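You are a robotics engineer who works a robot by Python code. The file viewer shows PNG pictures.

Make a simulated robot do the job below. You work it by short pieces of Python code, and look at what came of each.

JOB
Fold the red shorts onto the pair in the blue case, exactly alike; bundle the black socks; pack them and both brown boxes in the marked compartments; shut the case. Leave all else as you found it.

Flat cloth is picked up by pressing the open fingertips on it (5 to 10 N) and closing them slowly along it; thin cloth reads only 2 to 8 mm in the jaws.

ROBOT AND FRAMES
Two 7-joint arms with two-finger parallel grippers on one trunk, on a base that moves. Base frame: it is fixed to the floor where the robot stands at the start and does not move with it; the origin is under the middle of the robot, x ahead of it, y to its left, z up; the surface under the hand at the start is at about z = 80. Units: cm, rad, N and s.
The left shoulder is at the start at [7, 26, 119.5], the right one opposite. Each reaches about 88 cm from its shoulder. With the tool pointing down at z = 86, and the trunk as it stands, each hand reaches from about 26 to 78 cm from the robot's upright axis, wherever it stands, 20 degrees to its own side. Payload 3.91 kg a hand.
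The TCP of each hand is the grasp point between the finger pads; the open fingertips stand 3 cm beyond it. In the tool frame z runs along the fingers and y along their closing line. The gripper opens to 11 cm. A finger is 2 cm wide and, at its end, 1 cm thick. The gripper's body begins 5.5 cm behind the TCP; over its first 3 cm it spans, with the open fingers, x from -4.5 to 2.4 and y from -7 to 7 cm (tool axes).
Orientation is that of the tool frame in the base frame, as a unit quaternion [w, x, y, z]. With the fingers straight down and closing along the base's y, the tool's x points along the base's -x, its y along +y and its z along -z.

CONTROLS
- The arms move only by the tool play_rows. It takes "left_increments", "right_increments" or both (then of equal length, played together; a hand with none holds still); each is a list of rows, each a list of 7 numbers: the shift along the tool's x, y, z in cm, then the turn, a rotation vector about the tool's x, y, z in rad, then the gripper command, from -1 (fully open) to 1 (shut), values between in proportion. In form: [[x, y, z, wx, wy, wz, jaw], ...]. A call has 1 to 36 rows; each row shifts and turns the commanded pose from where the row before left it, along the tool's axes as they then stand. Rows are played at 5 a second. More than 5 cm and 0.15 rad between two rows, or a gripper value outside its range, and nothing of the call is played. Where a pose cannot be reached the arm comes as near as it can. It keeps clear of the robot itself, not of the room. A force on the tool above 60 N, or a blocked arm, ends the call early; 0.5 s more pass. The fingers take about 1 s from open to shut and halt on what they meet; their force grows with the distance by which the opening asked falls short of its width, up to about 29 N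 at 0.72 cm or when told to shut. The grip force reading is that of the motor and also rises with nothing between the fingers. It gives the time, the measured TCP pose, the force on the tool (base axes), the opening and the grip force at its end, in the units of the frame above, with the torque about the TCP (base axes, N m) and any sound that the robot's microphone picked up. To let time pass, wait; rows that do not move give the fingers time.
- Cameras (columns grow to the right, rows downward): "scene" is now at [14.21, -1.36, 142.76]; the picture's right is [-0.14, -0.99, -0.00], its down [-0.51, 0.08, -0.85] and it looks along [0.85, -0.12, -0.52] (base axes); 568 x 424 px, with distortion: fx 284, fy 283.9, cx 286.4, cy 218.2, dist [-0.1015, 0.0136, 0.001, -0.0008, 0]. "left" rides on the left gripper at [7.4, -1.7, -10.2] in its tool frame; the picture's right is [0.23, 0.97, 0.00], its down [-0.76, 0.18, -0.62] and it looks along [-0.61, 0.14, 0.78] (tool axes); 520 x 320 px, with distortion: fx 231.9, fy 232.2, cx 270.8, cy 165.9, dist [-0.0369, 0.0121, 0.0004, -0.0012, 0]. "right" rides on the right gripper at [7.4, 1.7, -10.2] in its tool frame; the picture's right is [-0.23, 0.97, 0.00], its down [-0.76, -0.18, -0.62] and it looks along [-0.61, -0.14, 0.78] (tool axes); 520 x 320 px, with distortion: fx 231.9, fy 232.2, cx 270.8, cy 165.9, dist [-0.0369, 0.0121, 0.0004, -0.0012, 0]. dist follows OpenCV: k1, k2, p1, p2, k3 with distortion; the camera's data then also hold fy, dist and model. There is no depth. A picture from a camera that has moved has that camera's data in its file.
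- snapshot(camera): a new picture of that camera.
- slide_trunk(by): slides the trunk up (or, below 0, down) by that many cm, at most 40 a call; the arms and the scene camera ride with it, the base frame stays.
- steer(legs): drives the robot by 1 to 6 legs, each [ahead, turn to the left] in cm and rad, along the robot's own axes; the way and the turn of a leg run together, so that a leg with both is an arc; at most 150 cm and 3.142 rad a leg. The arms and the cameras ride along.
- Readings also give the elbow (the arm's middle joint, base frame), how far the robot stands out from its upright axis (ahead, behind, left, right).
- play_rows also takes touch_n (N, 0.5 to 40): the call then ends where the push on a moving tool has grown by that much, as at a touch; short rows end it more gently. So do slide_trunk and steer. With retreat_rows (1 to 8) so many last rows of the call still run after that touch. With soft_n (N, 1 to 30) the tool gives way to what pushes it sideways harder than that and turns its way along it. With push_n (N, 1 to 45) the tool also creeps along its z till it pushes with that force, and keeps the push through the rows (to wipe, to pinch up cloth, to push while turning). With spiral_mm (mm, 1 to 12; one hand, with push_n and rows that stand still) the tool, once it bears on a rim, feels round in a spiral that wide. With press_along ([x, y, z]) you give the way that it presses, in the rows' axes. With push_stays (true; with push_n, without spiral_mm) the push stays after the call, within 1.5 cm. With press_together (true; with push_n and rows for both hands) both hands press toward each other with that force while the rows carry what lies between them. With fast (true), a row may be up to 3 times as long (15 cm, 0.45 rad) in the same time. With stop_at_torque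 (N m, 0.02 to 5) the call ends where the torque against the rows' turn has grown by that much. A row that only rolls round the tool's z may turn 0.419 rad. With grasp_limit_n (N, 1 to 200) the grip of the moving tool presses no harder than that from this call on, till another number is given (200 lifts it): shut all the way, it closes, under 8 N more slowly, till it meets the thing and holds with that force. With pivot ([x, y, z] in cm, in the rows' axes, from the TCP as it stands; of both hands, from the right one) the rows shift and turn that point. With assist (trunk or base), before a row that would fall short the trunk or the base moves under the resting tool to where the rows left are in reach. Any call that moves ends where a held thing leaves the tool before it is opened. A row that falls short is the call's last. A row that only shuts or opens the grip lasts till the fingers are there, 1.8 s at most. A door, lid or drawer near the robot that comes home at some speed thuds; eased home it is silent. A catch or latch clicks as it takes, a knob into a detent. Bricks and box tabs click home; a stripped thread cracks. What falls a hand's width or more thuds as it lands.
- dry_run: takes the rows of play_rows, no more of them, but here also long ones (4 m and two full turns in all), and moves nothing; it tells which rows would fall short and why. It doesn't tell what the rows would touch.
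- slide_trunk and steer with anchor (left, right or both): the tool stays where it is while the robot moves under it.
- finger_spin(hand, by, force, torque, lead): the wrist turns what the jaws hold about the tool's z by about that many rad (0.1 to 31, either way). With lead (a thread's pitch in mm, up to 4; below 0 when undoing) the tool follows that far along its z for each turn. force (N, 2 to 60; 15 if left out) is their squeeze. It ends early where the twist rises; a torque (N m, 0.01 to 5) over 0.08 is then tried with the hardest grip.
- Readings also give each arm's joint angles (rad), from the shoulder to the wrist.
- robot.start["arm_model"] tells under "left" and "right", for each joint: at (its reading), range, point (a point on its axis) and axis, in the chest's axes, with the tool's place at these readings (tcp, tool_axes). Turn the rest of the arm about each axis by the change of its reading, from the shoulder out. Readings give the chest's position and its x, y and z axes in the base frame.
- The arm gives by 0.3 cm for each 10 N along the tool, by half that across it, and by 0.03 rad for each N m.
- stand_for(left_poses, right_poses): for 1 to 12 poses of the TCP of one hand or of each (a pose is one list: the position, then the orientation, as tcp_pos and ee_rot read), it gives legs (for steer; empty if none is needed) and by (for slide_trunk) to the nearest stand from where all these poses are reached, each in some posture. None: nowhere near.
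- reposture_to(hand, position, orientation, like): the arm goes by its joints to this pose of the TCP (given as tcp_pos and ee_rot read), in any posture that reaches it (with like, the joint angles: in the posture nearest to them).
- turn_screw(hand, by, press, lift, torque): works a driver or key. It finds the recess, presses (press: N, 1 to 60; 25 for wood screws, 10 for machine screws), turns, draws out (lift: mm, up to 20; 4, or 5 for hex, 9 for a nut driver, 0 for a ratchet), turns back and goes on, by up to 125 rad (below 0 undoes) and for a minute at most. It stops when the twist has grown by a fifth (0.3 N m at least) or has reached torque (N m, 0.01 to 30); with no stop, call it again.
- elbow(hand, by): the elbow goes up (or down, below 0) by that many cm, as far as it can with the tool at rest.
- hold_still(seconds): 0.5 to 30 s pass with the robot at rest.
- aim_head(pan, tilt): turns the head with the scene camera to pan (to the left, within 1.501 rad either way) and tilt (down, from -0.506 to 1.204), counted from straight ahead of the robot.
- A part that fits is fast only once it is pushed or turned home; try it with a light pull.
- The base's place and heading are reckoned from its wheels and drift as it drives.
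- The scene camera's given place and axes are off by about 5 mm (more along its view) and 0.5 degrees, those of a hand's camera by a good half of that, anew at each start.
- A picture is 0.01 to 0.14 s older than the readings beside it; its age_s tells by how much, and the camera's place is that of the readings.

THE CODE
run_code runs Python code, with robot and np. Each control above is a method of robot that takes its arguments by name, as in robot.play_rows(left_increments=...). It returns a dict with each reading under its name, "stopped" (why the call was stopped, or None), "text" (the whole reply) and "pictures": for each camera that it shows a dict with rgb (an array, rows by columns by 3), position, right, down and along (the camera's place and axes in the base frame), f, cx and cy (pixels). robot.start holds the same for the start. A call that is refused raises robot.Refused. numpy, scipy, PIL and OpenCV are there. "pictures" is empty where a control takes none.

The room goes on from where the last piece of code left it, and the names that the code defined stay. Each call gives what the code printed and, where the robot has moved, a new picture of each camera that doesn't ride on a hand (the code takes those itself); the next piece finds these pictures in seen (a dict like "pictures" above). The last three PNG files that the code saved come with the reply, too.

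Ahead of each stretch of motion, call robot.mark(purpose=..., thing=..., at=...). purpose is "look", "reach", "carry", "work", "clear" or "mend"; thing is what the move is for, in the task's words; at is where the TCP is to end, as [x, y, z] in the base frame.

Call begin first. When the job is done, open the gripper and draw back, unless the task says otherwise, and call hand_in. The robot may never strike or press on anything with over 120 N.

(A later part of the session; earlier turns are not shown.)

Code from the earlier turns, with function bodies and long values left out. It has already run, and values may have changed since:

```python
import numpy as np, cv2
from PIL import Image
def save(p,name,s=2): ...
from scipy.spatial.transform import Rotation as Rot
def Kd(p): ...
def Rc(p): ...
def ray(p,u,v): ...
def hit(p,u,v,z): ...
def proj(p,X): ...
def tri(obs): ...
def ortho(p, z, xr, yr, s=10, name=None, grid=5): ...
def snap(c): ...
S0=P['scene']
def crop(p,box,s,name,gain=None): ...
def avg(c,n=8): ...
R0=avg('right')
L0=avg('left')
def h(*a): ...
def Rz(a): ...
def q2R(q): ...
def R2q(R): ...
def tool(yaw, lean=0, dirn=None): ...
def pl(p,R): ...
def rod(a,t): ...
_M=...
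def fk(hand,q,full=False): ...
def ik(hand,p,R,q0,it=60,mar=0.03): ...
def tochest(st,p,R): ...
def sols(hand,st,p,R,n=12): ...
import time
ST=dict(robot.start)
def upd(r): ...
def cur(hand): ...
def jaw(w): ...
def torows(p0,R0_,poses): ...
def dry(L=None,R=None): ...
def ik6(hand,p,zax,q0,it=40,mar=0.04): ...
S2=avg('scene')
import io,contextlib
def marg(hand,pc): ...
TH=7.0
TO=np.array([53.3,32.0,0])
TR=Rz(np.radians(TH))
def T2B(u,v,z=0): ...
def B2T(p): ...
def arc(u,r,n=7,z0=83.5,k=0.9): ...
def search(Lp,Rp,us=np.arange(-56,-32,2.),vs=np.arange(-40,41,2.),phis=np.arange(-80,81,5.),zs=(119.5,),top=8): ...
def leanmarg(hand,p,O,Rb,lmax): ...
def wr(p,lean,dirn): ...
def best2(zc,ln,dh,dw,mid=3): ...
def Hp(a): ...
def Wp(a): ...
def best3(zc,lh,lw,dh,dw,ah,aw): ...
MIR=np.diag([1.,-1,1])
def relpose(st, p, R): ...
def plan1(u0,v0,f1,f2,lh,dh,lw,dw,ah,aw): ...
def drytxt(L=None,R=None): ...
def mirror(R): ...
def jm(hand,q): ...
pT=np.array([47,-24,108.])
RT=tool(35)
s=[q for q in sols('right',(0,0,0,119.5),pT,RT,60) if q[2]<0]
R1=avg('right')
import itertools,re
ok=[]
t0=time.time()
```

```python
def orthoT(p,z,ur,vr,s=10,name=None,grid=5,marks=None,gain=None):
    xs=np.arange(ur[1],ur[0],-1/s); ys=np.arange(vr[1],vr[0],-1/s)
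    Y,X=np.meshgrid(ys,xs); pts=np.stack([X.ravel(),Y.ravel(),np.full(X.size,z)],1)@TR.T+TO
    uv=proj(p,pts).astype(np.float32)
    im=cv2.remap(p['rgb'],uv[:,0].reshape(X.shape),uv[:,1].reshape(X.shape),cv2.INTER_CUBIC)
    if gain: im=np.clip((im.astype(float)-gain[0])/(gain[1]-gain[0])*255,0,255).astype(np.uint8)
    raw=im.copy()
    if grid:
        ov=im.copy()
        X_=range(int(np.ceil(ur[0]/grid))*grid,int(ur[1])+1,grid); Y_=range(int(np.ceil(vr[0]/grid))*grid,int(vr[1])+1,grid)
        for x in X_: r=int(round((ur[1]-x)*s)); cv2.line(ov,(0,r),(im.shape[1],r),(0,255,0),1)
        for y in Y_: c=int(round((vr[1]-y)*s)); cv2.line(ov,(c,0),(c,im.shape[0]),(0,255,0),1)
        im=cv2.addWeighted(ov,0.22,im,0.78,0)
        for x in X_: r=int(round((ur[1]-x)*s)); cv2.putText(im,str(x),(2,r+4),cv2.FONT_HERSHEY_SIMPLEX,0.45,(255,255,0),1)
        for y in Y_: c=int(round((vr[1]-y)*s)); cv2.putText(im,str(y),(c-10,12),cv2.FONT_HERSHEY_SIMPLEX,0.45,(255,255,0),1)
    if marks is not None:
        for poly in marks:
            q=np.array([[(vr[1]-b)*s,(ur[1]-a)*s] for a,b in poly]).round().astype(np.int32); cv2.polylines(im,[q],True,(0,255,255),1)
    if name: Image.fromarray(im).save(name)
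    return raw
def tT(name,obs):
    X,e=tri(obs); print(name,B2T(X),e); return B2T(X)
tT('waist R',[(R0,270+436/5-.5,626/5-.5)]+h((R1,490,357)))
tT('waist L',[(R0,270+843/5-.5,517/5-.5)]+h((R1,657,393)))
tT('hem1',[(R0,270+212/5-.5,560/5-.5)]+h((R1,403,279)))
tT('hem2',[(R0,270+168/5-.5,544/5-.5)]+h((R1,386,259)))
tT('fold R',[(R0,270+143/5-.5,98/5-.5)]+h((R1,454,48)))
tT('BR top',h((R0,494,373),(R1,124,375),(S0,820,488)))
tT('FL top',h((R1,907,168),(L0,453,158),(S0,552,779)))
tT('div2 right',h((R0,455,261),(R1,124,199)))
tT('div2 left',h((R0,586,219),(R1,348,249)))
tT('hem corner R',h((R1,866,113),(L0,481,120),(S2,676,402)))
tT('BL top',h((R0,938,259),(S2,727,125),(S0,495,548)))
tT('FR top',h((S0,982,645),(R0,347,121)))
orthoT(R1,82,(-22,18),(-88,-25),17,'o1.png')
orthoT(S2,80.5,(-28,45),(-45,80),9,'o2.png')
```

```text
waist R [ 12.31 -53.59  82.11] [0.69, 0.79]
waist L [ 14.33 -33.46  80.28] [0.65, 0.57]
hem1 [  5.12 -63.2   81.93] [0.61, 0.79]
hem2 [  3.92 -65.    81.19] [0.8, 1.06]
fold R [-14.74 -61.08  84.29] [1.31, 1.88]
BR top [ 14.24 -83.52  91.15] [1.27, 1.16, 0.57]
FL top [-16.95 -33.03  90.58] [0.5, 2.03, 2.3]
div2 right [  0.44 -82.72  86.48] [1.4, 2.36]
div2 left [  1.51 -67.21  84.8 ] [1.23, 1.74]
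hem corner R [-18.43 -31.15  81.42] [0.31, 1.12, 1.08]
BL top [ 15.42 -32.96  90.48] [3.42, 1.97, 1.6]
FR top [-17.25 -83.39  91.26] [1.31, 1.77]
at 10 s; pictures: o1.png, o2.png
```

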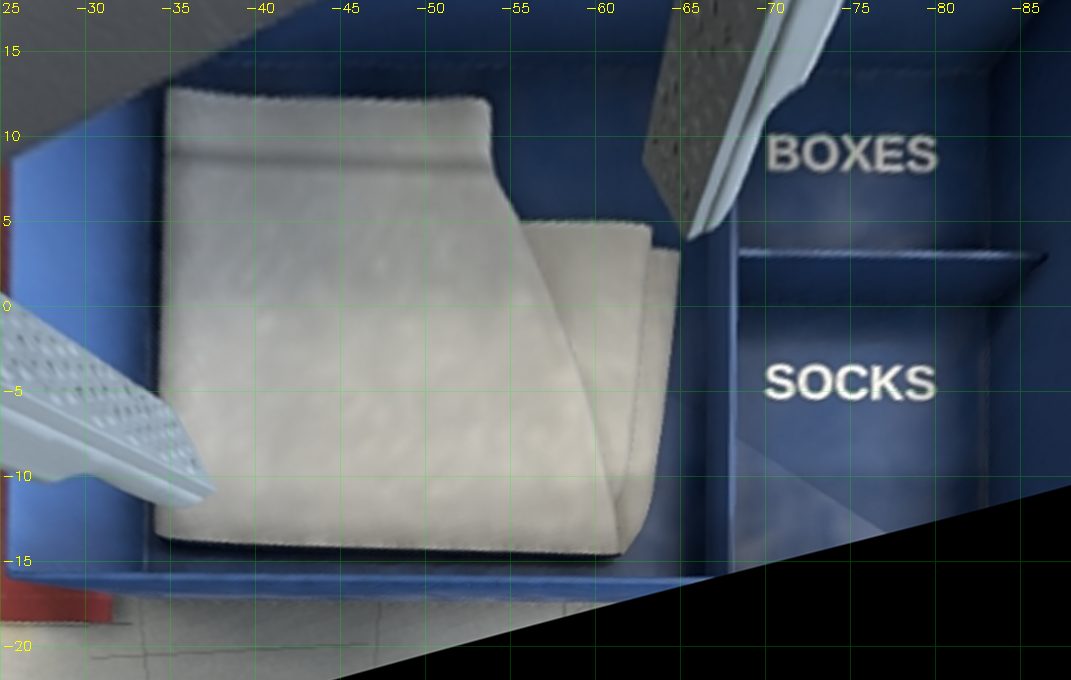

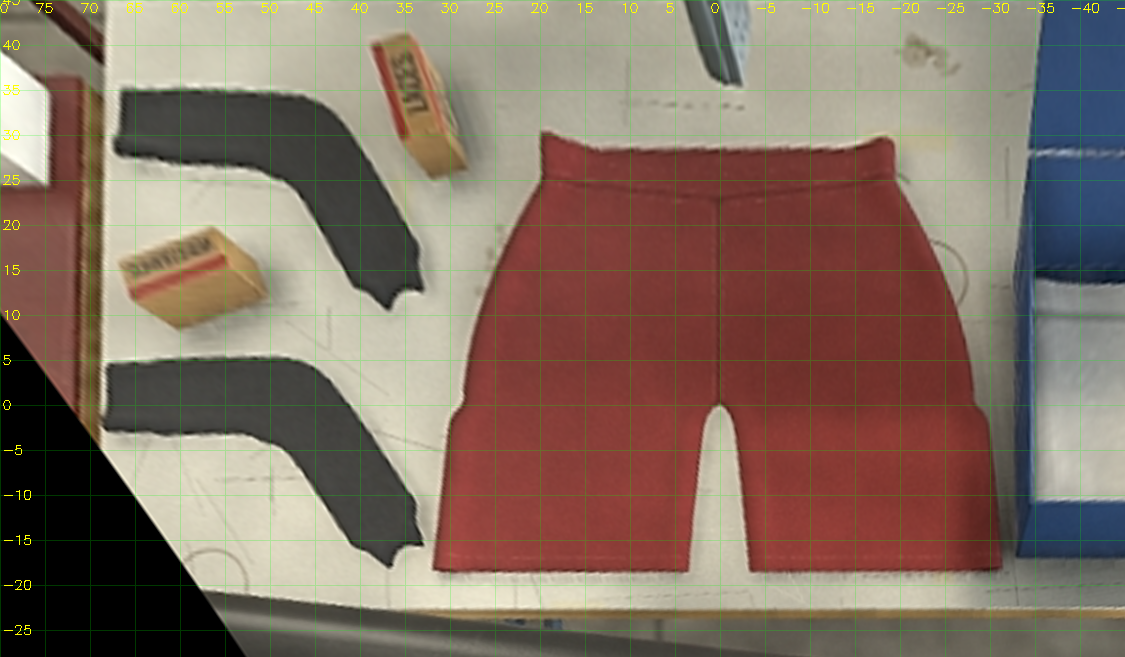

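```python
robot.mark(purpose='reach',thing='red shorts',at=[61,38,108])
r=upd(robot.steer(legs=[[20.4,1.03]]))
print(r['text'])
r=upd(robot.aim_head(pan=-0.25,tilt=0.95))
def stand():
    x,y,hd=ST['robot x, y, heading']; t=B2T([x,y,0]); return np.array([t[0],t[1],np.degrees(hd)-TH])
print(stand())
S3=avg('scene',4); save(S3,'s.png')
orthoT(S3,80.5,(-28,45),(-45,80),9,'o2.png')
```

```text
time: 13.2
left_tcp_pos: [29.24, 39.09, 126.34]
left_ee_rot: [0.0, -0.501, 0.866, -0.001]
left_force: [0.2, 0.1, 0.0]
left_wrist_torque: [0.02, 0.02, -0.01]
left_width: 11.0
left_gripper_force: 0.1
left_joint angles: [2.721, 0.195, -1.758, 2.018, -0.967, 1.016, -2.658]
left_elbow: [2.6, 44.8, 153.7]
right_tcp_pos: [61.7, 38.28, 107.93]
right_ee_rot: [0.0, 0.736, -0.677, 0.001]
right_force: [-0.3, 0.0, -0.2]
right_wrist_torque: [0.01, -0.03, 0.0]
right_width: 11.0
right_gripper_force: 0.0
right_joint angles: [2.293, 0.546, -2.133, 2.039, -1.166, 0.473, 2.375]
right_elbow: [71.6, 16.7, 140.6]
trunk travel left (down, up): [-70.6, 23.4]
robot x, y, heading: [17.0, 9.45, 1.044]
stands out: [52.0, 28.0, 37.0, 51.0]
chest position: [17.31, 9.72, 119.54]
chest axes: [[0.5026, 0.8645, -0.0006], [-0.8645, 0.5026, -0.0003], [0.0001, 0.0007, 1.0]]
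head pan, tilt: [0.298, 1.199]
[-38.78 -17.97  52.82]
at 15 s; pictures: scene, s.png, o2.png
```

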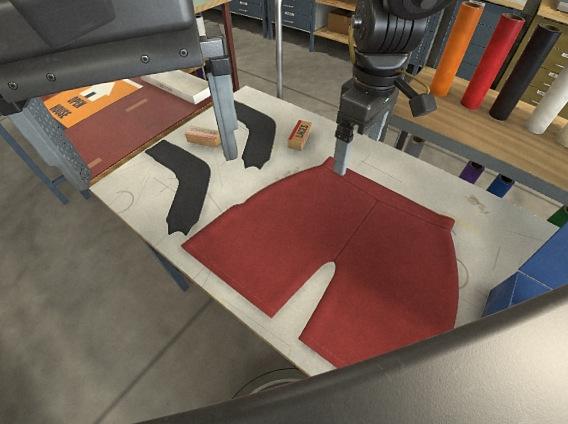

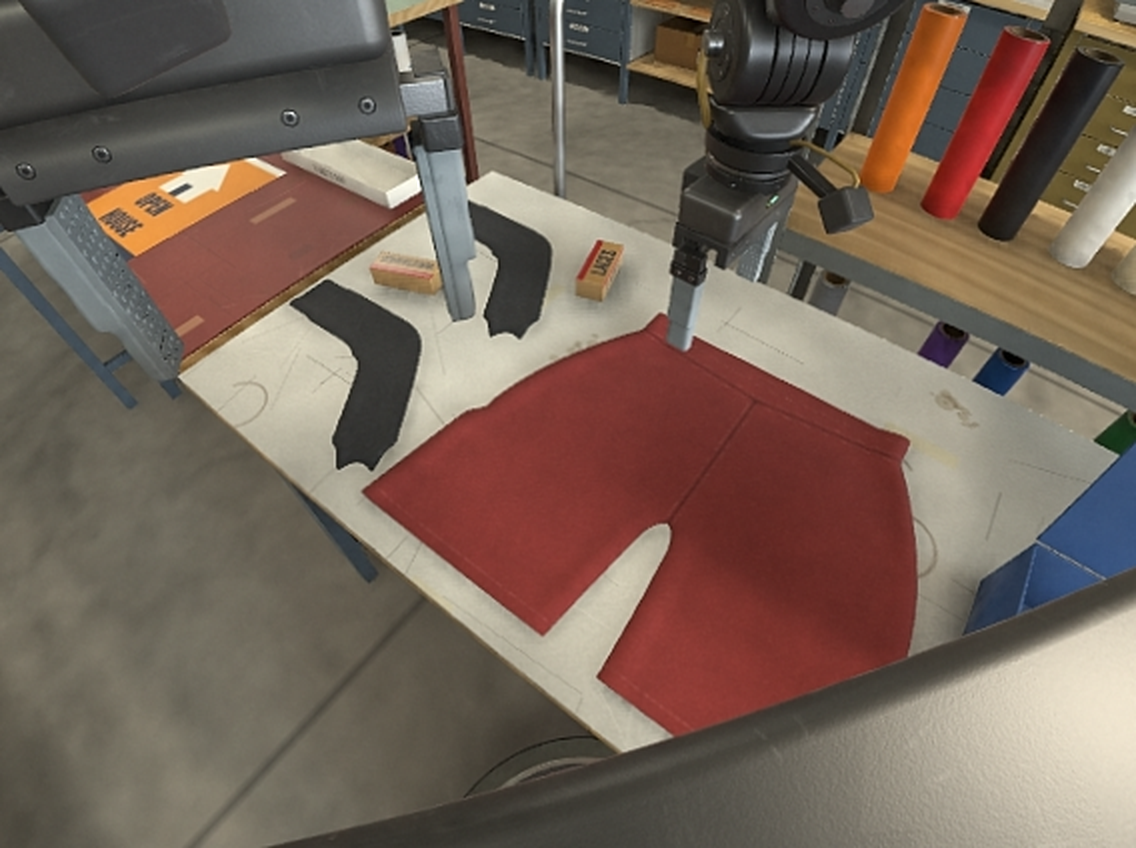

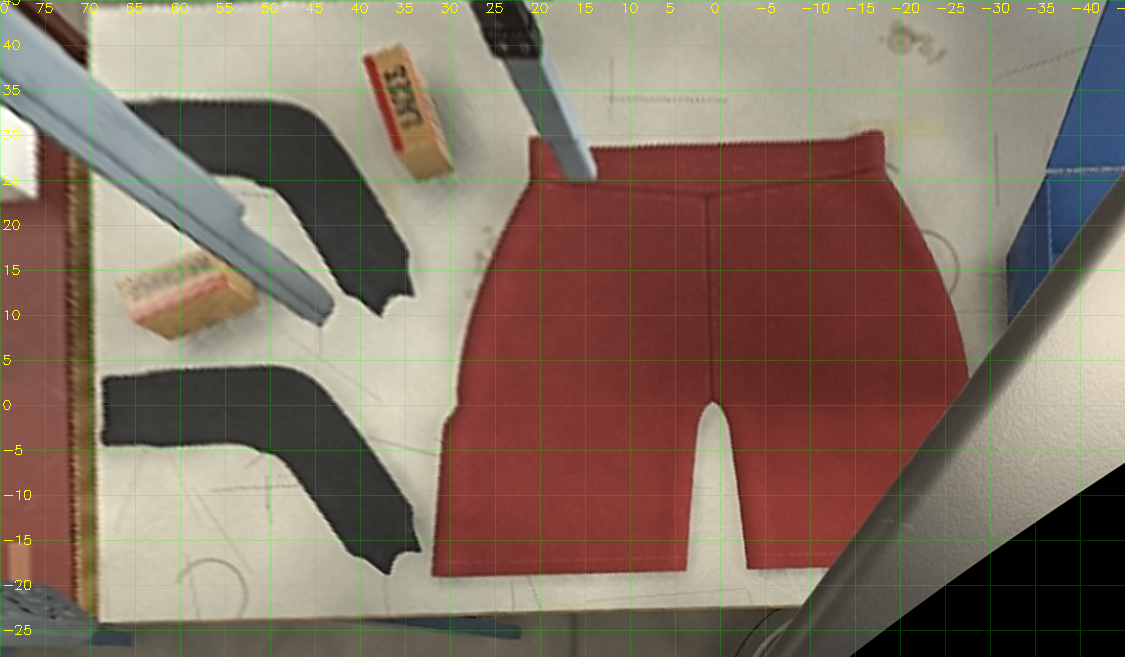

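```python
from scipy.interpolate import PchipInterpolator
from scipy.spatial.transform import Slerp
JW={'left':11.0,'right':11.0}
def setT(o,th):
    global TO,TH,TR
    TO=np.array([o[0],o[1],0.]); TH=float(th); TR=Rz(np.radians(TH))
def fitT(Tpts,Bpts):
    A=np.array(Tpts,float)[:,:2]; B=np.array(Bpts,float)[:,:2]; a=A-A.mean(0); b=B-B.mean(0)
    th=np.arctan2((a[:,0]*b[:,1]-a[:,1]*b[:,0]).sum(),(a*b).sum()); R=Rz(th)[:2,:2]; o=B.mean(0)-R@A.mean(0)
    print('fit',o,np.degrees(th),'scale',np.sqrt((b**2).sum()/(a**2).sum()),'res',np.linalg.norm(A@R.T+o-B,axis=1)); return o,np.degrees(th)
Tp=[(-18.3,31.7),(-18.4,3.4),(-18.4,-3.4),(0,0),(23,0),(30,-19.4),(30.2,19.7)]
px=[(362,490),(543,636),(597,678),(667,522),(755,402),(911,440),(663,313)]
setT(*fitT(Tp,[hit(S3,u/2-.25,v/2-.25,80.5) for u,v in px]))
def TP(u,v,z,yaw=90,lean=0,dirn=None,w=None):
    return (T2B(u,v,z),TR@tool(yaw,lean,dirn),w)
def plen(hand,wps):
    p,R=cur(hand); L=[]
    for q,Rq,w in wps:
        L.append(max(np.linalg.norm(q-p),30*Rot.from_matrix(R.T@Rq).magnitude(),1e-3)); p,R=q,Rq
    return np.array(L)
def sample(hand,wps,n,knots=None,ease=True):
    p,R=cur(hand); ws=[JW[hand]]
    for x in wps: ws.append(ws[-1] if x[2] is None else x[2])
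    s=np.r_[0,np.cumsum(plen(hand,wps) if knots is None else knots)]; s/=s[-1]
    Pp=np.array([p]+[x[0] for x in wps]); sl=Slerp(s,Rot.from_matrix([R]+[x[1] for x in wps]))
    t=np.arange(1,n+1)/n
    if ease: t=0.5*t+0.5*(3*t**2-2*t**3)
    t=np.clip(t,0,1); f=PchipInterpolator(s,Pp) if len(wps)>1 else (lambda x: p+(Pp[1]-p)*x)
    return [(np.array(f(x)),sl(x).as_matrix(),jaw(np.interp(x,s,ws))) for x in t],ws[-1]
def build(L=None,R=None,step=3.5,n=None,sync=True,ease=True):
    H_={k:v for k,v in(('left',L),('right',R)) if v}
    ls={k:plen(k,v) for k,v in H_.items()}; knots=None
    if sync and len(H_)==2 and len(L)==len(R): knots=np.maximum(ls['left'],ls['right'])
    if n is None: n=int(np.ceil((knots.sum() if knots is not None else max(x.sum() for x in ls.values()))/step))
    n=max(n,1)
    while True:
        kw={}; we={}
        for k,v in H_.items():
            ps,we[k]=sample(k,v,n,knots,ease); kw[k+'_increments']=torows(*cur(k),ps)
        a=np.concatenate([np.array(x) for x in kw.values()])
        if np.linalg.norm(a[:,:3],axis=1).max()<4.9 and np.linalg.norm(a[:,3:6],axis=1).max()<0.147: return kw,we
        n+=1
def show(r=None):
    r=r or ST
    for k in('left','right'):
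        p,R=cur(k); print(k,'T',B2T(p),'zax',TR.T@R[:,2],'w',ST[k+'_width'],'grip',ST[k+'_gripper_force'],'F',ST[k+'_force'])
    print('t',ST['time'],'stopped',r.get('stopped'),'stand',stand(),'chest z',ST['chest position'][2],{k:v for k,v in r.items() if 'sound' in k or 'heard' in k})
def go(L=None,R=None,step=3.5,n=None,sync=True,ease=True,check=True,only=False,**opt):
    kw,we=build(L,R,step,n,sync,ease); N=len(next(iter(kw.values())))
    if check:
        m=int(np.ceil(N/36))
        dk=kw
        if m>1:
            dk={}
            for k,rows in kw.items():
                p,R_=cur(k[:-11]); ps=[]
                for x in rows: p=p+R_@np.array(x[:3]); R_=R_@Rot.from_rotvec(x[3:6]).as_matrix(); ps.append((p,R_,x[6]))
                dk[k]=torows(*cur(k[:-11]),ps[::-1][::m][::-1])
        t=robot.dry_run(**dk)['text']
        if only: print(N,'rows:',t); return
        if 'short' in t: raise RuntimeError(t)
    for i in range(0,N,36):
        r=upd(robot.play_rows(**{k:v[i:i+36] for k,v in kw.items()},**opt))
        if r['stopped']: break
    if not r['stopped']: JW.update(we)
    extra=[l for l in r['text'].split('\n') if not re.match(r'(time|left_|right_|trunk travel|robot x|stands out|chest|head pan)',l)]
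    if extra: print('>>',extra)
    show(r); return r
print(stand())
robot.mark(purpose='reach',thing='red shorts',at=list(T2B(-14.5,30,89)))
r=go(L=[TP(-14.3,30,89,w=5.0)],R=[TP(25.8,18.2,89,w=5.0)])
L1=avg('left',4);R2=avg('right',4); save(L1,'l.png'); save(R2,'r.png')
```

```text
fit [53.41 32.74] 8.123031885640392 scale 0.9989503991311413 res [0.06 0.06 0.12 0.45 0.27 0.09 0.32]
[-39.33 -17.93  51.69]
>> ["left joints allow a turn about the tool's z of: [0.524, -5.585]", "right joints allow a turn about the tool's z of: [1.745, -4.712]"]
left T [-14.27  29.99  89.05] zax [ 0.  0. -1.] w 5.0 grip 0.1 F [0.1, -0.1, 0.1]
right T [25.75 18.13 89.02] zax [-0. -0. -1.] w 5.0 grip 0.0 F [-0.1, -0.3, -0.1]
t 17.7 stopped None stand [-39.33 -17.93  51.69] chest z 119.54 {}
at 18 s; pictures: scene, l.png, r.png
```

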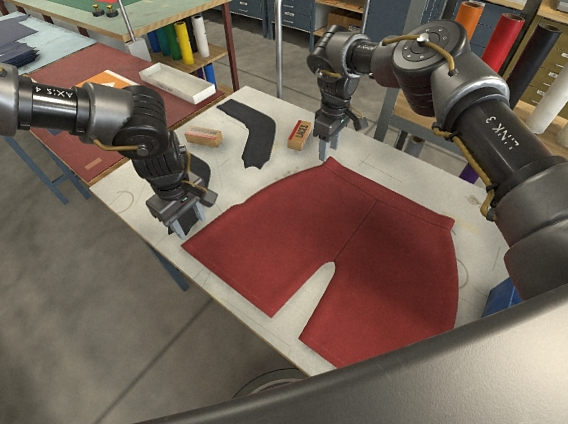

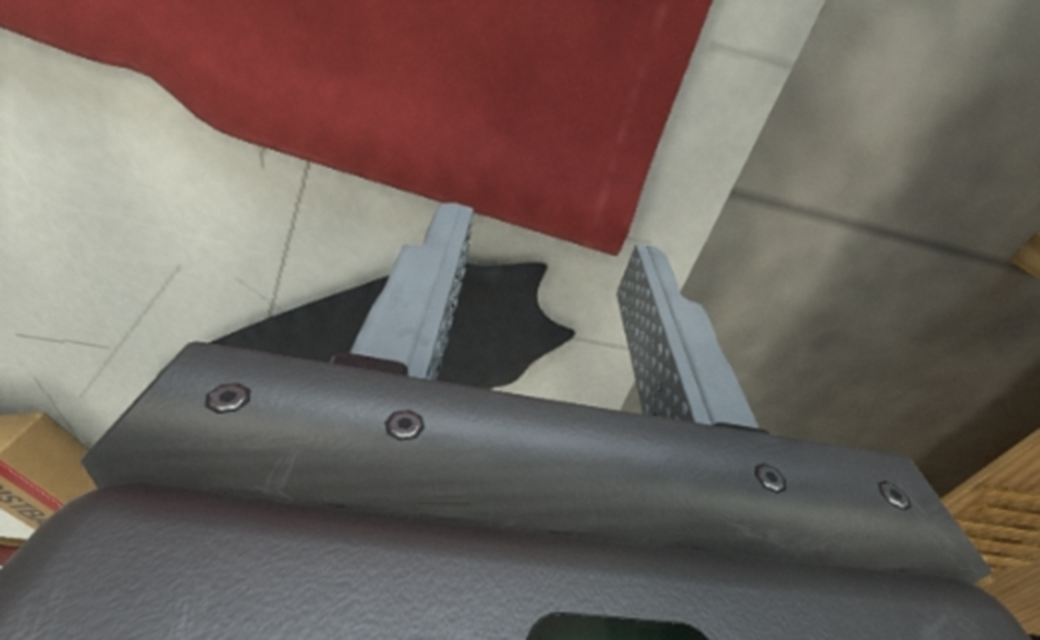

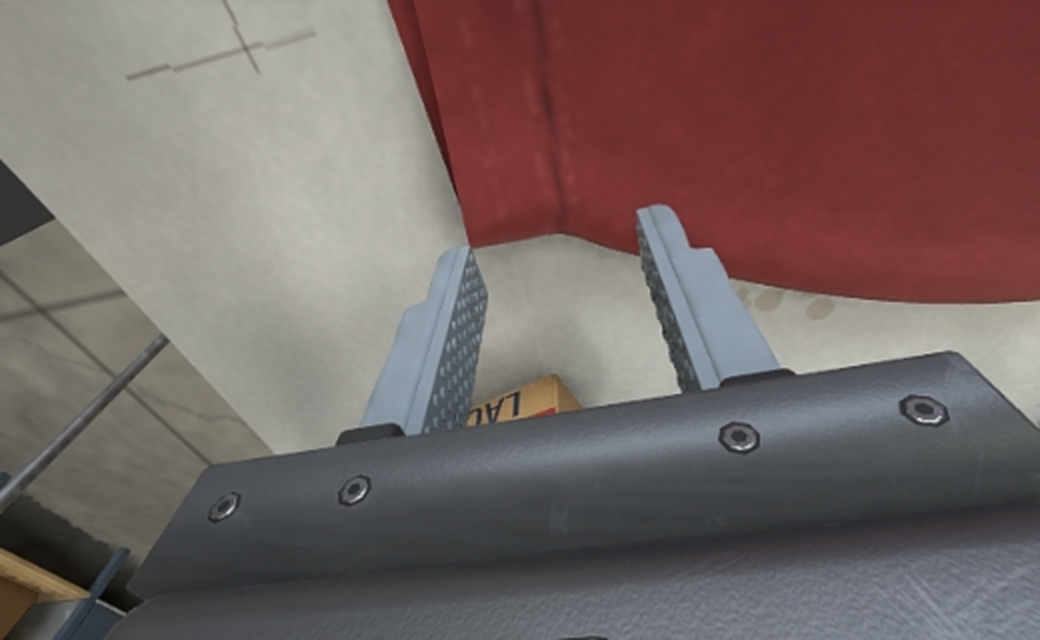

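```python
def fingers(u,v,w,yaw=90):
    out=[]; Rr=Rz(np.radians(yaw))[:2,:2]
    for s in(1,-1):
        out.append([np.array([u,v])+Rr@np.array([a,s*b]) for a,b in((-1,w/2),(1,w/2),(1,w/2+1),(-1,w/2+1))])
    return out
print(tri(h((L1,617,255),(S3,362,490))),tri(h((R2,470,248),(S3,663,313))))
orthoT(L1,80.7,(-26,4),(15,42),25,'o1.png',grid=2,marks=fingers(-14.3,30,5))
orthoT(R2,80.7,(10,36),(6,32),25,'o2.png',grid=2,marks=fingers(25.8,18.2,5))
S4=avg('scene',4); crop(S4,(280,130,480,260),5,'s.png',(20,180))
```

```text
(array([30.75, 61.95, 80.09]), [1.27, 0.49]) (array([79.64, 55.87, 81.45]), [2.83, 0.8])
at 18 s; pictures: o1.png, o2.png, s.png
```

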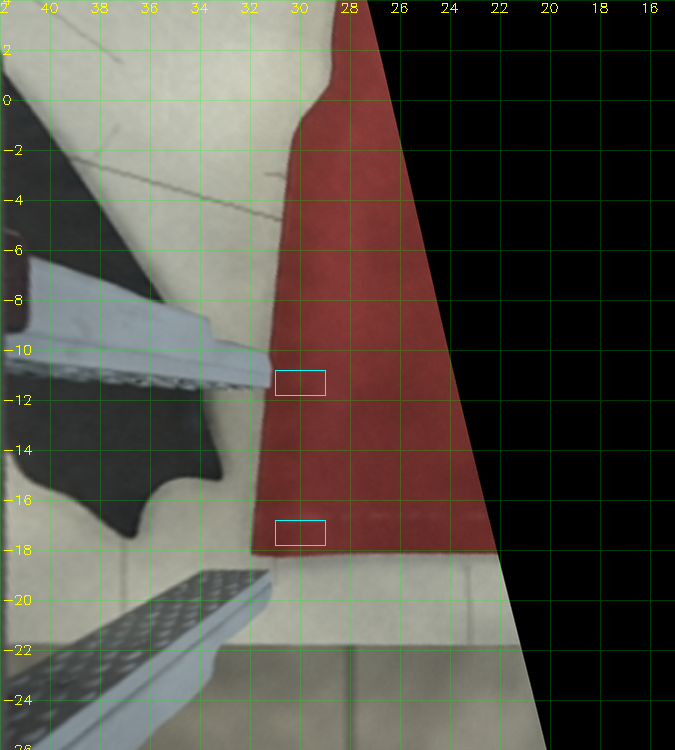

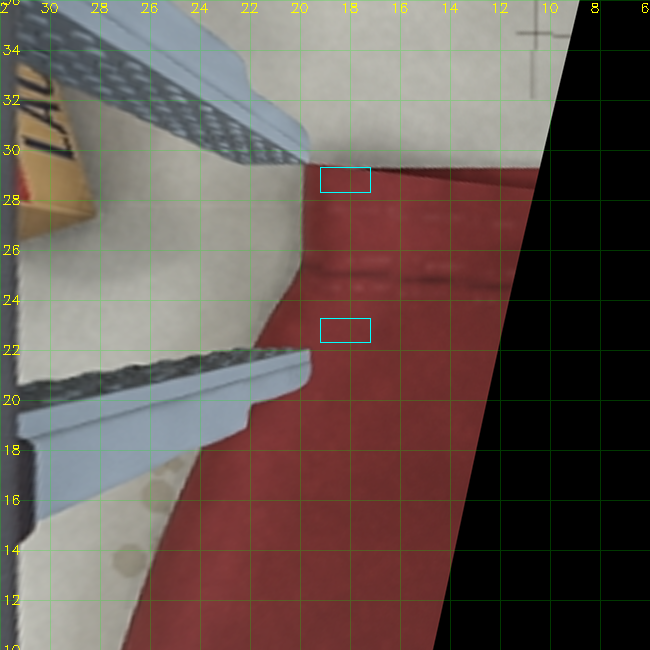

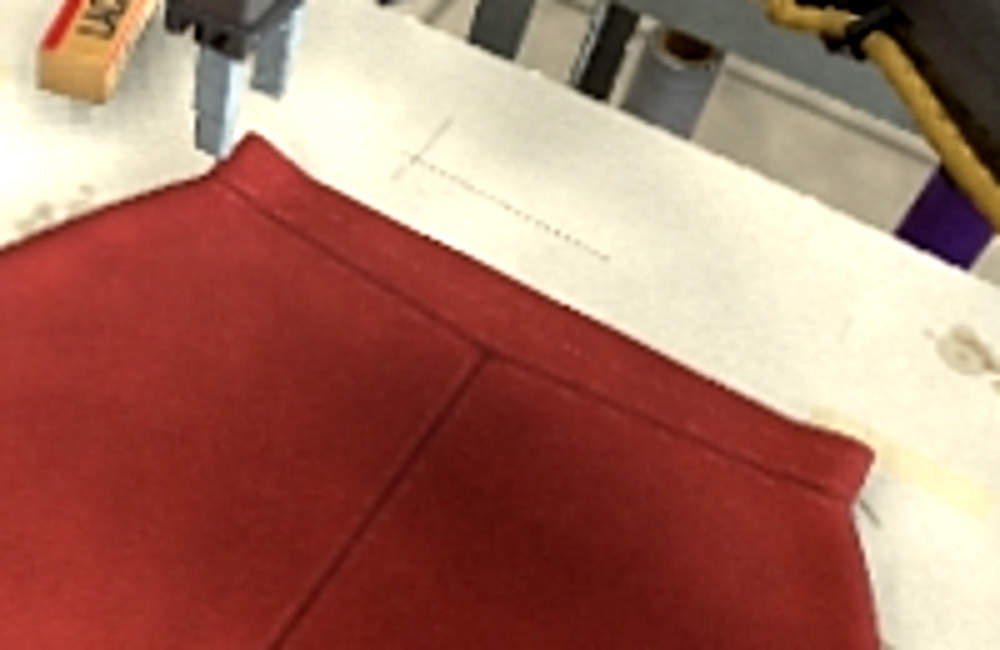

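```python
robot.mark(purpose='reach',thing='red shorts',at=list(T2B(-14.2,30.2,83.3)))
r=go(L=[TP(-14.2,30.2,85.5),TP(-14.2,30.2,82.5)],R=[TP(25.2,18.5,85.5),TP(25.2,18.5,82.5)],step=0.6,ease=False,touch_n=3)
L2=snap('left');R3=snap('right'); save(L2,'l.png'); save(R3,'r.png')
```

```text
>> ["left joints allow a turn about the tool's z of: [0.524, -5.76]", "right joints allow a turn about the tool's z of: [1.745, -4.712]", "stopped in row 11 (right hand): the force on the tool changed by as much as was asked; the commanded pose now lies on the row's line, as far along as the tool got"]
left T [-14.21  30.21  83.35] zax [ 0.  0. -1.] w 5.0 grip 0.0 F [0.4, 0.3, 1.5]
right T [25.26 18.61 83.44] zax [ 0. -0. -1.] w 5.0 grip 0.0 F [-0.3, 0.0, 1.0]
t 20.9 stopped stopped in row 11 (right hand): the force on the tool changed by as much as was asked; the commanded pose now lies on the row's line, as far along as the tool got stand [-39.33 -17.93  51.69] chest z 119.59 {}
at 21 s; pictures: scene, l.png, r.png
```

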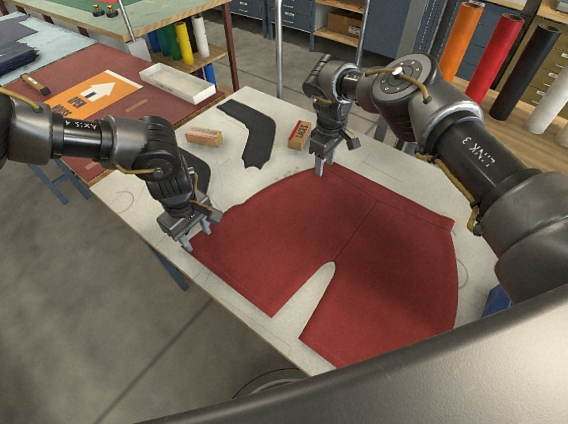

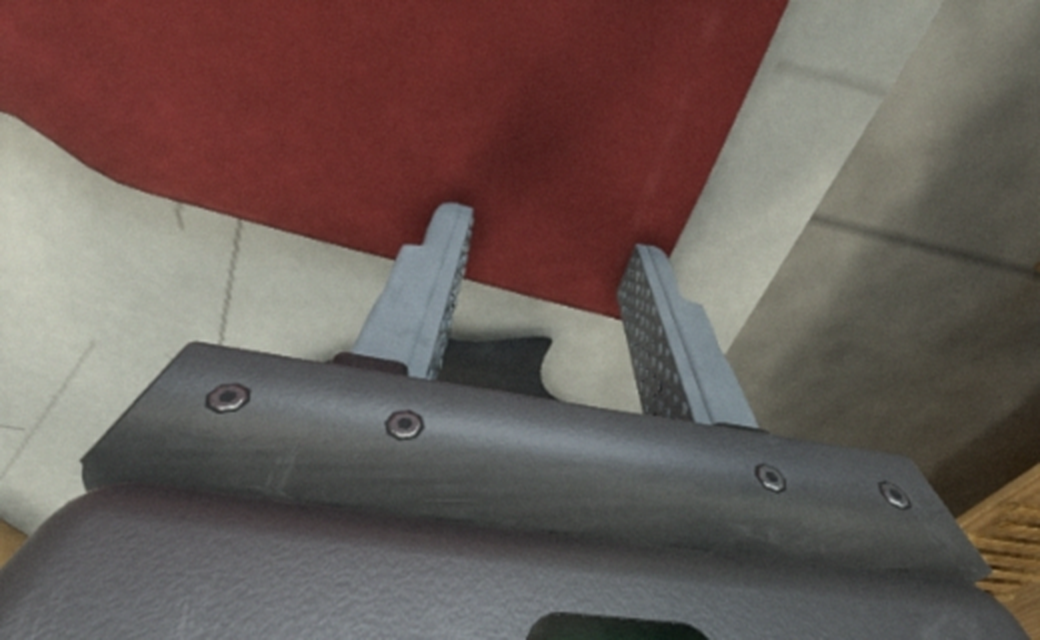

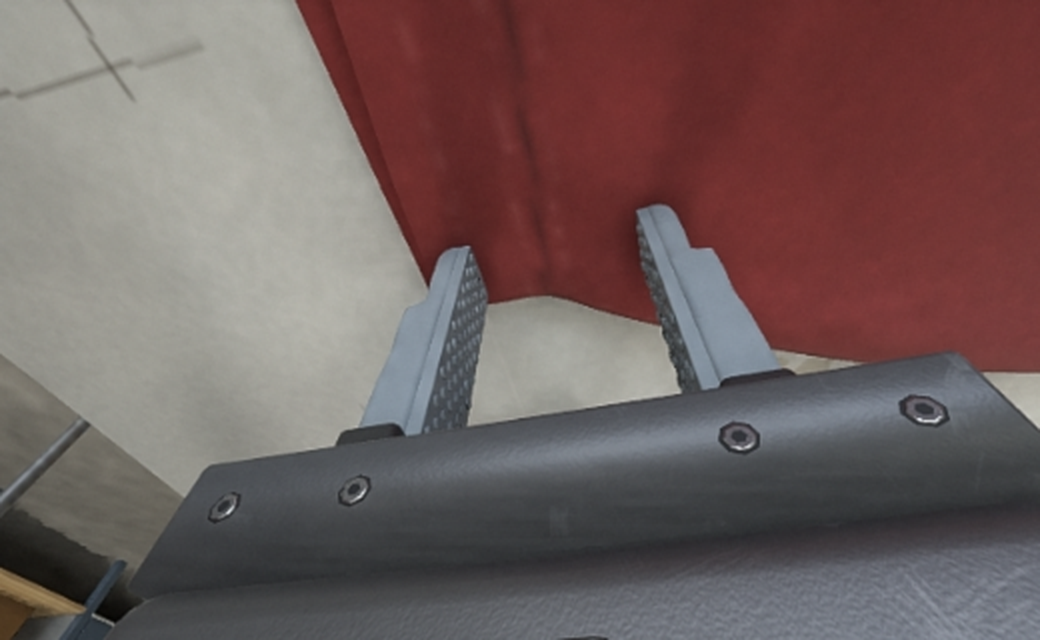

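```python
def pinch(shift,w0=None,push=7,dw=0.45,pre=4,**opt):
    kw={}
    w0=w0 or max(JW[k] for k in shift); n=int(np.ceil(w0/dw))
    for k,s in shift.items():
        rows=[[0,0,0,0,0,0,jaw(JW[k])] for i in range(pre)]
        for i in range(1,n+1): rows.append([0,s/n,0,0,0,0,jaw(JW[k]*(1-i/n))])
        rows+=[[0,0,0,0,0,0,1.0]]*3
        kw[k+'_increments']=[[float(x) for x in r_] for r_ in rows]
    r=upd(robot.play_rows(**kw,push_n=push,**opt))
    for k in shift: JW[k]=0.0
    print([l for l in r['text'].split('\n') if not re.match(r'(time|left_|right_|trunk travel|robot x|stands out|chest|head pan|left joints|right joints)',l)])
    show(r); return r
robot.mark(purpose='reach',thing='red shorts',at=list(T2B(-12.2,30.2,83.3)))
r=pinch({'left':-2.0,'right':2.0})
L2=snap('left');R3=snap('right'); save(L2,'l.png'); save(R3,'r.png')
```

```text
[]
left T [-12.27  30.08  83.3 ] zax [ 0.  0. -1.] w 0.42 grip 29.4 F [-1.4, 0.6, 6.8]
right T [23.2  18.58 83.37] zax [ 0.01  0.   -1.  ] w 0.4 grip 9.9 F [1.5, -0.5, 7.4]
t 24.8 stopped None stand [-39.33 -17.93  51.69] chest z 119.6 {}
at 25 s; pictures: scene, l.png, r.png
```

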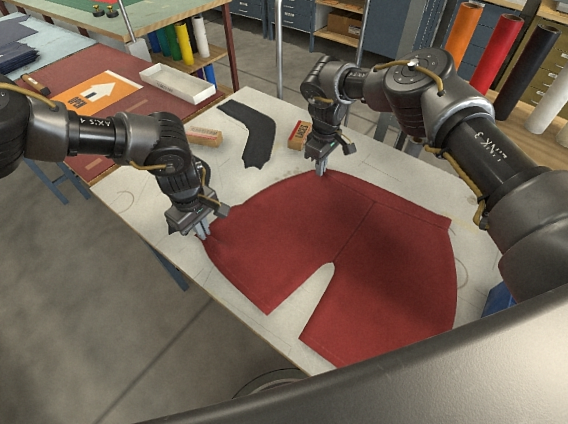

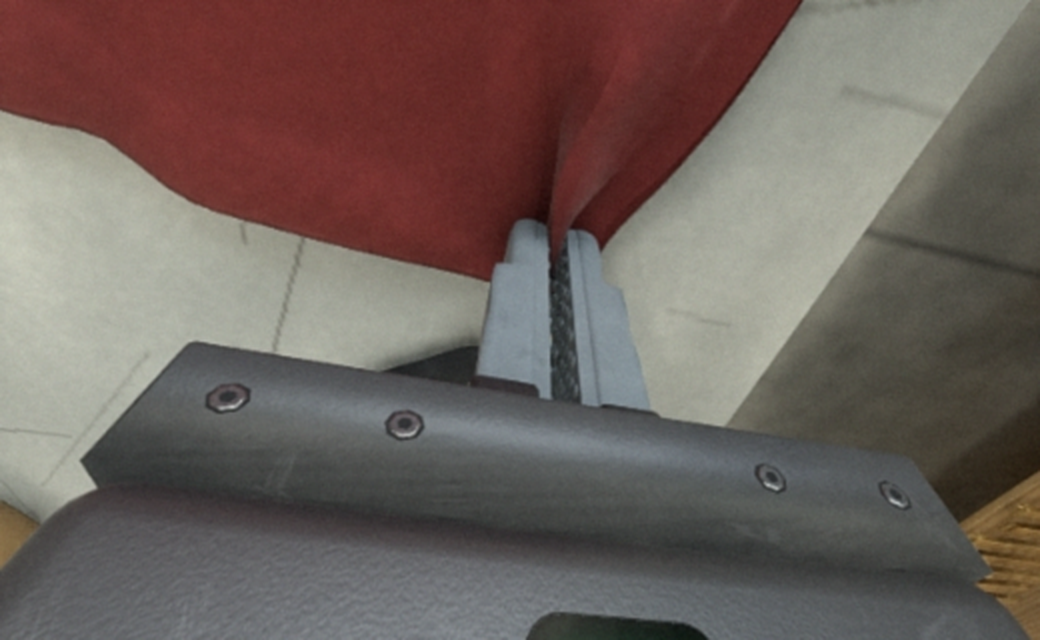

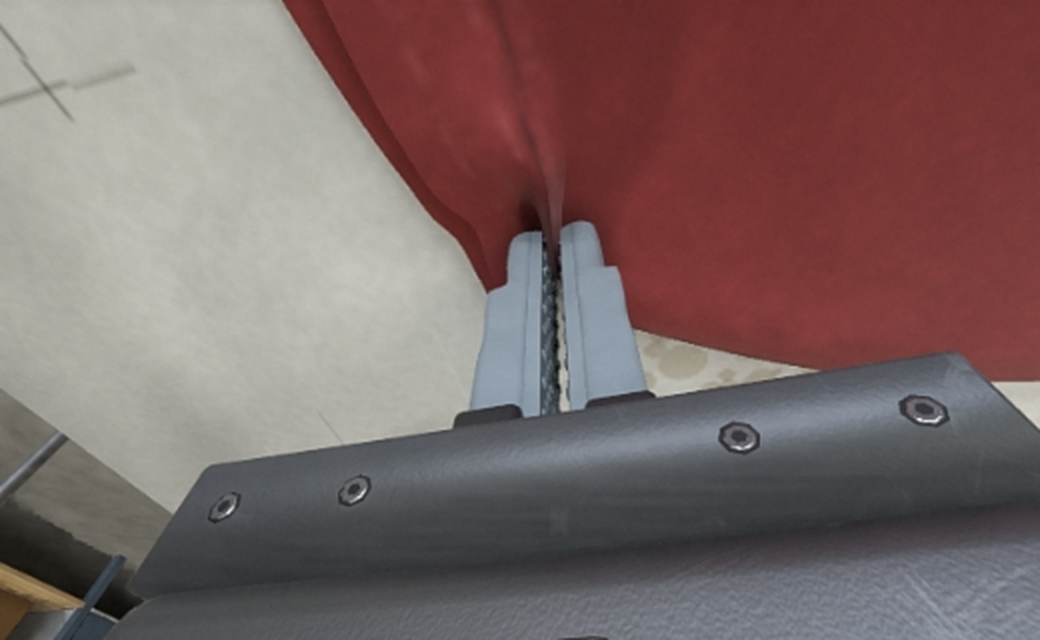

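```python
S5=avg('scene',4); orthoT(S5,80.5,(-28,36),(-40,45),13,'o2.png')
def Hp(a): 
    a=np.radians(a); return np.array([-12.2+3.5*np.sin(a)**2,30*np.cos(a),83.3+26.5*np.sin(a)+1.8*a/np.pi])
def Wp(a):
    a=np.radians(a); return np.array([23.2,18.5*np.cos(a),83.3+16*np.sin(a)+1.8*a/np.pi])
def turned(wps,dphi):
    # where these poses would be, seen from the robot, after it turned by dphi
    c=np.array(ST['chest position'])*[1,1,0]; Rr=Rz(np.radians(-dphi))
    return [(c+Rr@(p-c),Rr@R,w) for p,R,w in wps]
def foldplan(ah,aw,lh,dh,lw,dw,dphi):
    ts=(.25,.5,.75,1)
    L1_=[TP(*Hp(ah*t),90,lh*t,dh) for t in ts]; R1_=[TP(*Wp(aw*t),90,lw*t,dw) for t in ts]
    ts=(.2,.4,.6,.8,1)
    L2_=[TP(*Hp(ah+(180-ah)*t),90,lh,dh) for t in ts]; R2_=[TP(*Wp(aw+(180-aw)*t),90,lw,dw) for t in ts]
    L=L1_+[turned(L1_[-1:],dphi*t)[0] for t in(.25,.5,.75,1)]+turned(L2_,dphi)
    R=R1_+[turned(R1_[-1:],dphi*t)[0] for t in(.25,.5,.75,1)]+turned(R2_,dphi)
    return L1_,R1_,L2_,R2_,drytxt([x[:2] for x in L],[x[:2] for x in R])
for (ah,aw),(lh,dh),lw,dphi in itertools.product(((75,100),(80,95)),((10,200),(20,190),(20,215),(25,230)),(10,20),(-44,-50)):
    print(ah,aw,lh,dh,lw,dphi,foldplan(ah,aw,lh,dh,lw,20,dphi)[4][:130])
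```

```text
75 100 10 200 10 -44 left hand would fall short: row 13 (row 13: joint 2, 5 at its end (1 is at the shoulder); short by 6.0 cm and 0.0 rad; the last po
75 100 10 200 10 -50 right hand would fall short: row 8, 9 (row 8: joint 2 at its end (1 is at the shoulder); short by 3.8 cm and 0.052 rad; another po
75 100 10 200 20 -44 left hand would fall short: row 13 (row 13: joint 2, 5 at its end (1 is at the shoulder); short by 6.0 cm and 0.0 rad; the last po
75 100 10 200 20 -50 every row is in reach
75 100 20 190 10 -44 left hand would fall short: row 4 (row 4: the arm would meet the robot's body; short by 2.4 cm and 0.017 rad; the last pose is in 
75 100 20 190 10 -50 left hand would fall short: row 4 (row 4: the arm would meet the robot's body; short by 2.4 cm and 0.017 rad; another posture of t
75 100 20 190 20 -44 left hand would fall short: row 4 (row 4: the arm would meet the robot's body; short by 2.4 cm and 0.017 rad; the last pose is in 
75 100 20 190 20 -50 left hand would fall short: row 4 (row 4: the arm would meet the robot's body; short by 2.4 cm and 0.017 rad; another posture of t
75 100 20 215 10 -44 every row is in reach
75 100 20 215 10 -50 right hand would fall short: row 8, 9 (row 8: joint 2 at its end (1 is at the shoulder); short by 3.8 cm and 0.052 rad; another po
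75 100 20 215 20 -44 every row is in reach
75 100 20 215 20 -50 every row is in reach
75 100 25 230 10 -44 every row is in reach
75 100 25 230 10 -50 right hand would fall short: row 8, 9 (row 8: joint 2 at its end (1 is at the shoulder); short by 3.8 cm and 0.052 rad; another po
75 100 25 230 20 -44 every row is in reach
75 100 25 230 20 -50 every row is in reach
80 95 10 200 10 -44 left hand would fall short: row 13 (row 13: joint 2, 5 at its end (1 is at the shoulder); short by 5.7 cm and 0.0 rad; the last po
80 95 10 200 10 -50 right hand would fall short: row 8, 9 (row 8: the arm would meet the robot's body; short by 6.0 cm and 0.087 rad; another posture 
80 95 10 200 20 -44 left hand would fall short: row 13 (row 13: joint 2, 5 at its end (1 is at the shoulder); short by 5.7 cm and 0.0 rad; the last po
80 95 10 200 20 -50 right hand would fall short: row 8 (row 8: joint 2 at its end (1 is at the shoulder); short by 0.8 cm and 0.017 rad; another postu
80 95 20 190 10 -44 left hand would fall short: row 4 (row 4: the arm would meet the robot's body; short by 4.5 cm and 0.035 rad; the last pose is in 
80 95 20 190 10 -50 left hand would fall short: row 4 (row 4: the arm would meet the robot's body; short by 4.5 cm and 0.035 rad; another posture of t
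80 95 20 190 20 -44 left hand would fall short: row 4 (row 4: the arm would meet the robot's body; short by 4.5 cm and 0.035 rad; the last pose is in 
80 95 20 190 20 -50 left hand would fall short: row 4 (row 4: the arm would meet the robot's body; short by 4.5 cm and 0.035 rad; another posture of t
80 95 20 215 10 -44 every row is in reach
80 95 20 215 10 -50 right hand would fall short: row 8, 9 (row 8: the arm would meet the robot's body; short by 6.0 cm and 0.087 rad; another posture 
80 95 20 215 20 -44 every row is in reach
80 95 20 215 20 -50 right hand would fall short: row 8 (row 8: joint 2 at its end (1 is at the shoulder); short by 0.8 cm and 0.017 rad; another postu
80 95 25 230 10 -44 every row is in reach
80 95 25 230 10 -50 right hand would fall short: row 8, 9 (row 8: the arm would meet the robot's body; short by 6.0 cm and 0.087 rad; another posture 
80 95 25 230 20 -44 every row is in reach
80 95 25 230 20 -50 right hand would fall short: row 8 (row 8: joint 2 at its end (1 is at the shoulder); short by 0.8 cm and 0.017 rad; another postu
at 25 s; pictures: scene, o2.png
```

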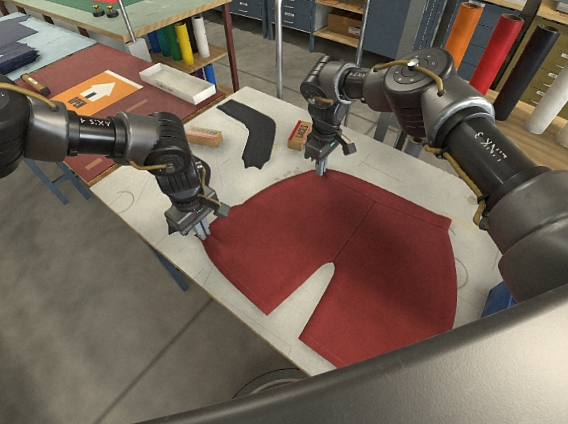

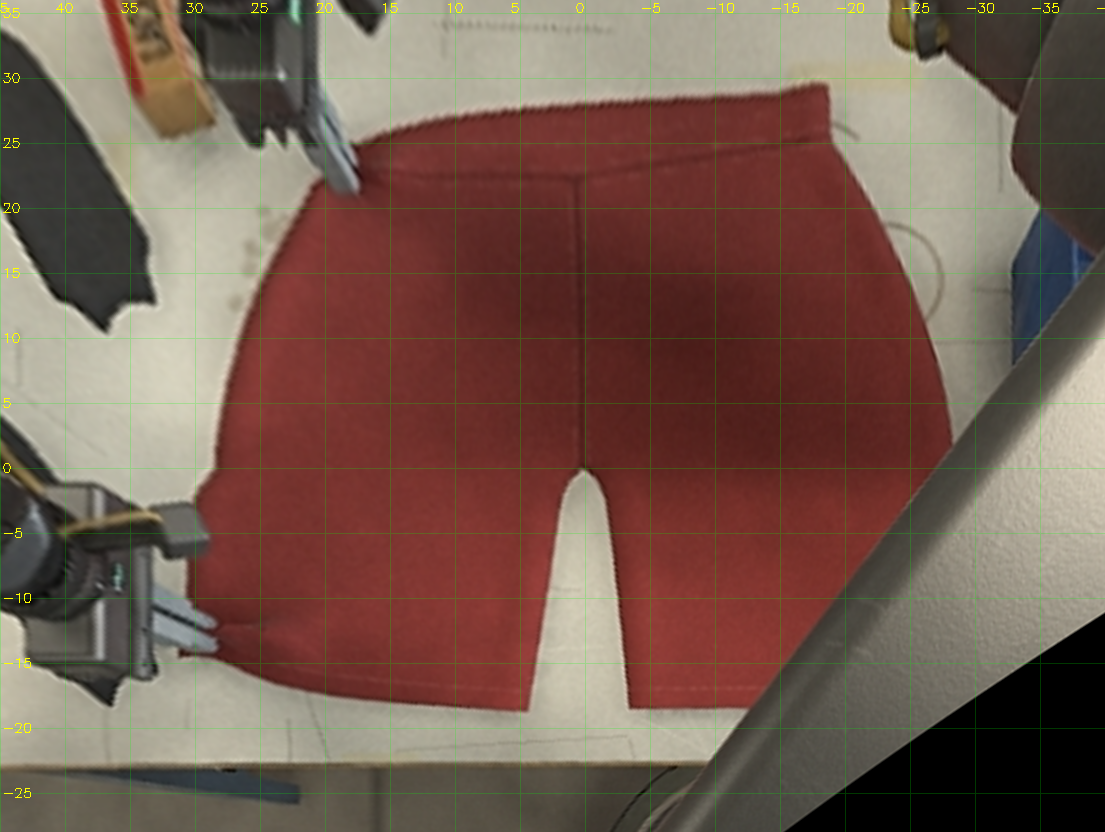

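```python
L1_,R1_,L2_,R2_,t=foldplan(75,100,17,215,20,20,-47); print(t)
assert 'short' not in t
robot.mark(purpose='work',thing='red shorts',at=list(L1_[-1][0]))
r=go(L=L1_,R=R1_,step=2.0)
S6=snap('scene'); save(S6,'s.png'); L2=snap('left');R3=snap('right'); save(L2,'l.png'); save(R3,'r.png')
```

```text
every row is in reach
>> ["left joints allow a turn about the tool's z of: [0.873, -5.236]", "right joints allow a turn about the tool's z of: [0.873, -5.061]"]
left T [ -8.8    7.92 109.45] zax [-0.24 -0.17 -0.96] w 0.4 grip 28.7 F [0.2, 0.1, -0.6]
right T [23.24 -3.2  99.7 ] zax [ 0.31  0.11 -0.94] w 0.38 grip 9.8 F [-0.6, -0.2, -0.8]
t 29.0 stopped None stand [-39.33 -17.93  51.69] chest z 119.55 {}
at 31 s; pictures: scene, s.png, l.png, r.png
```

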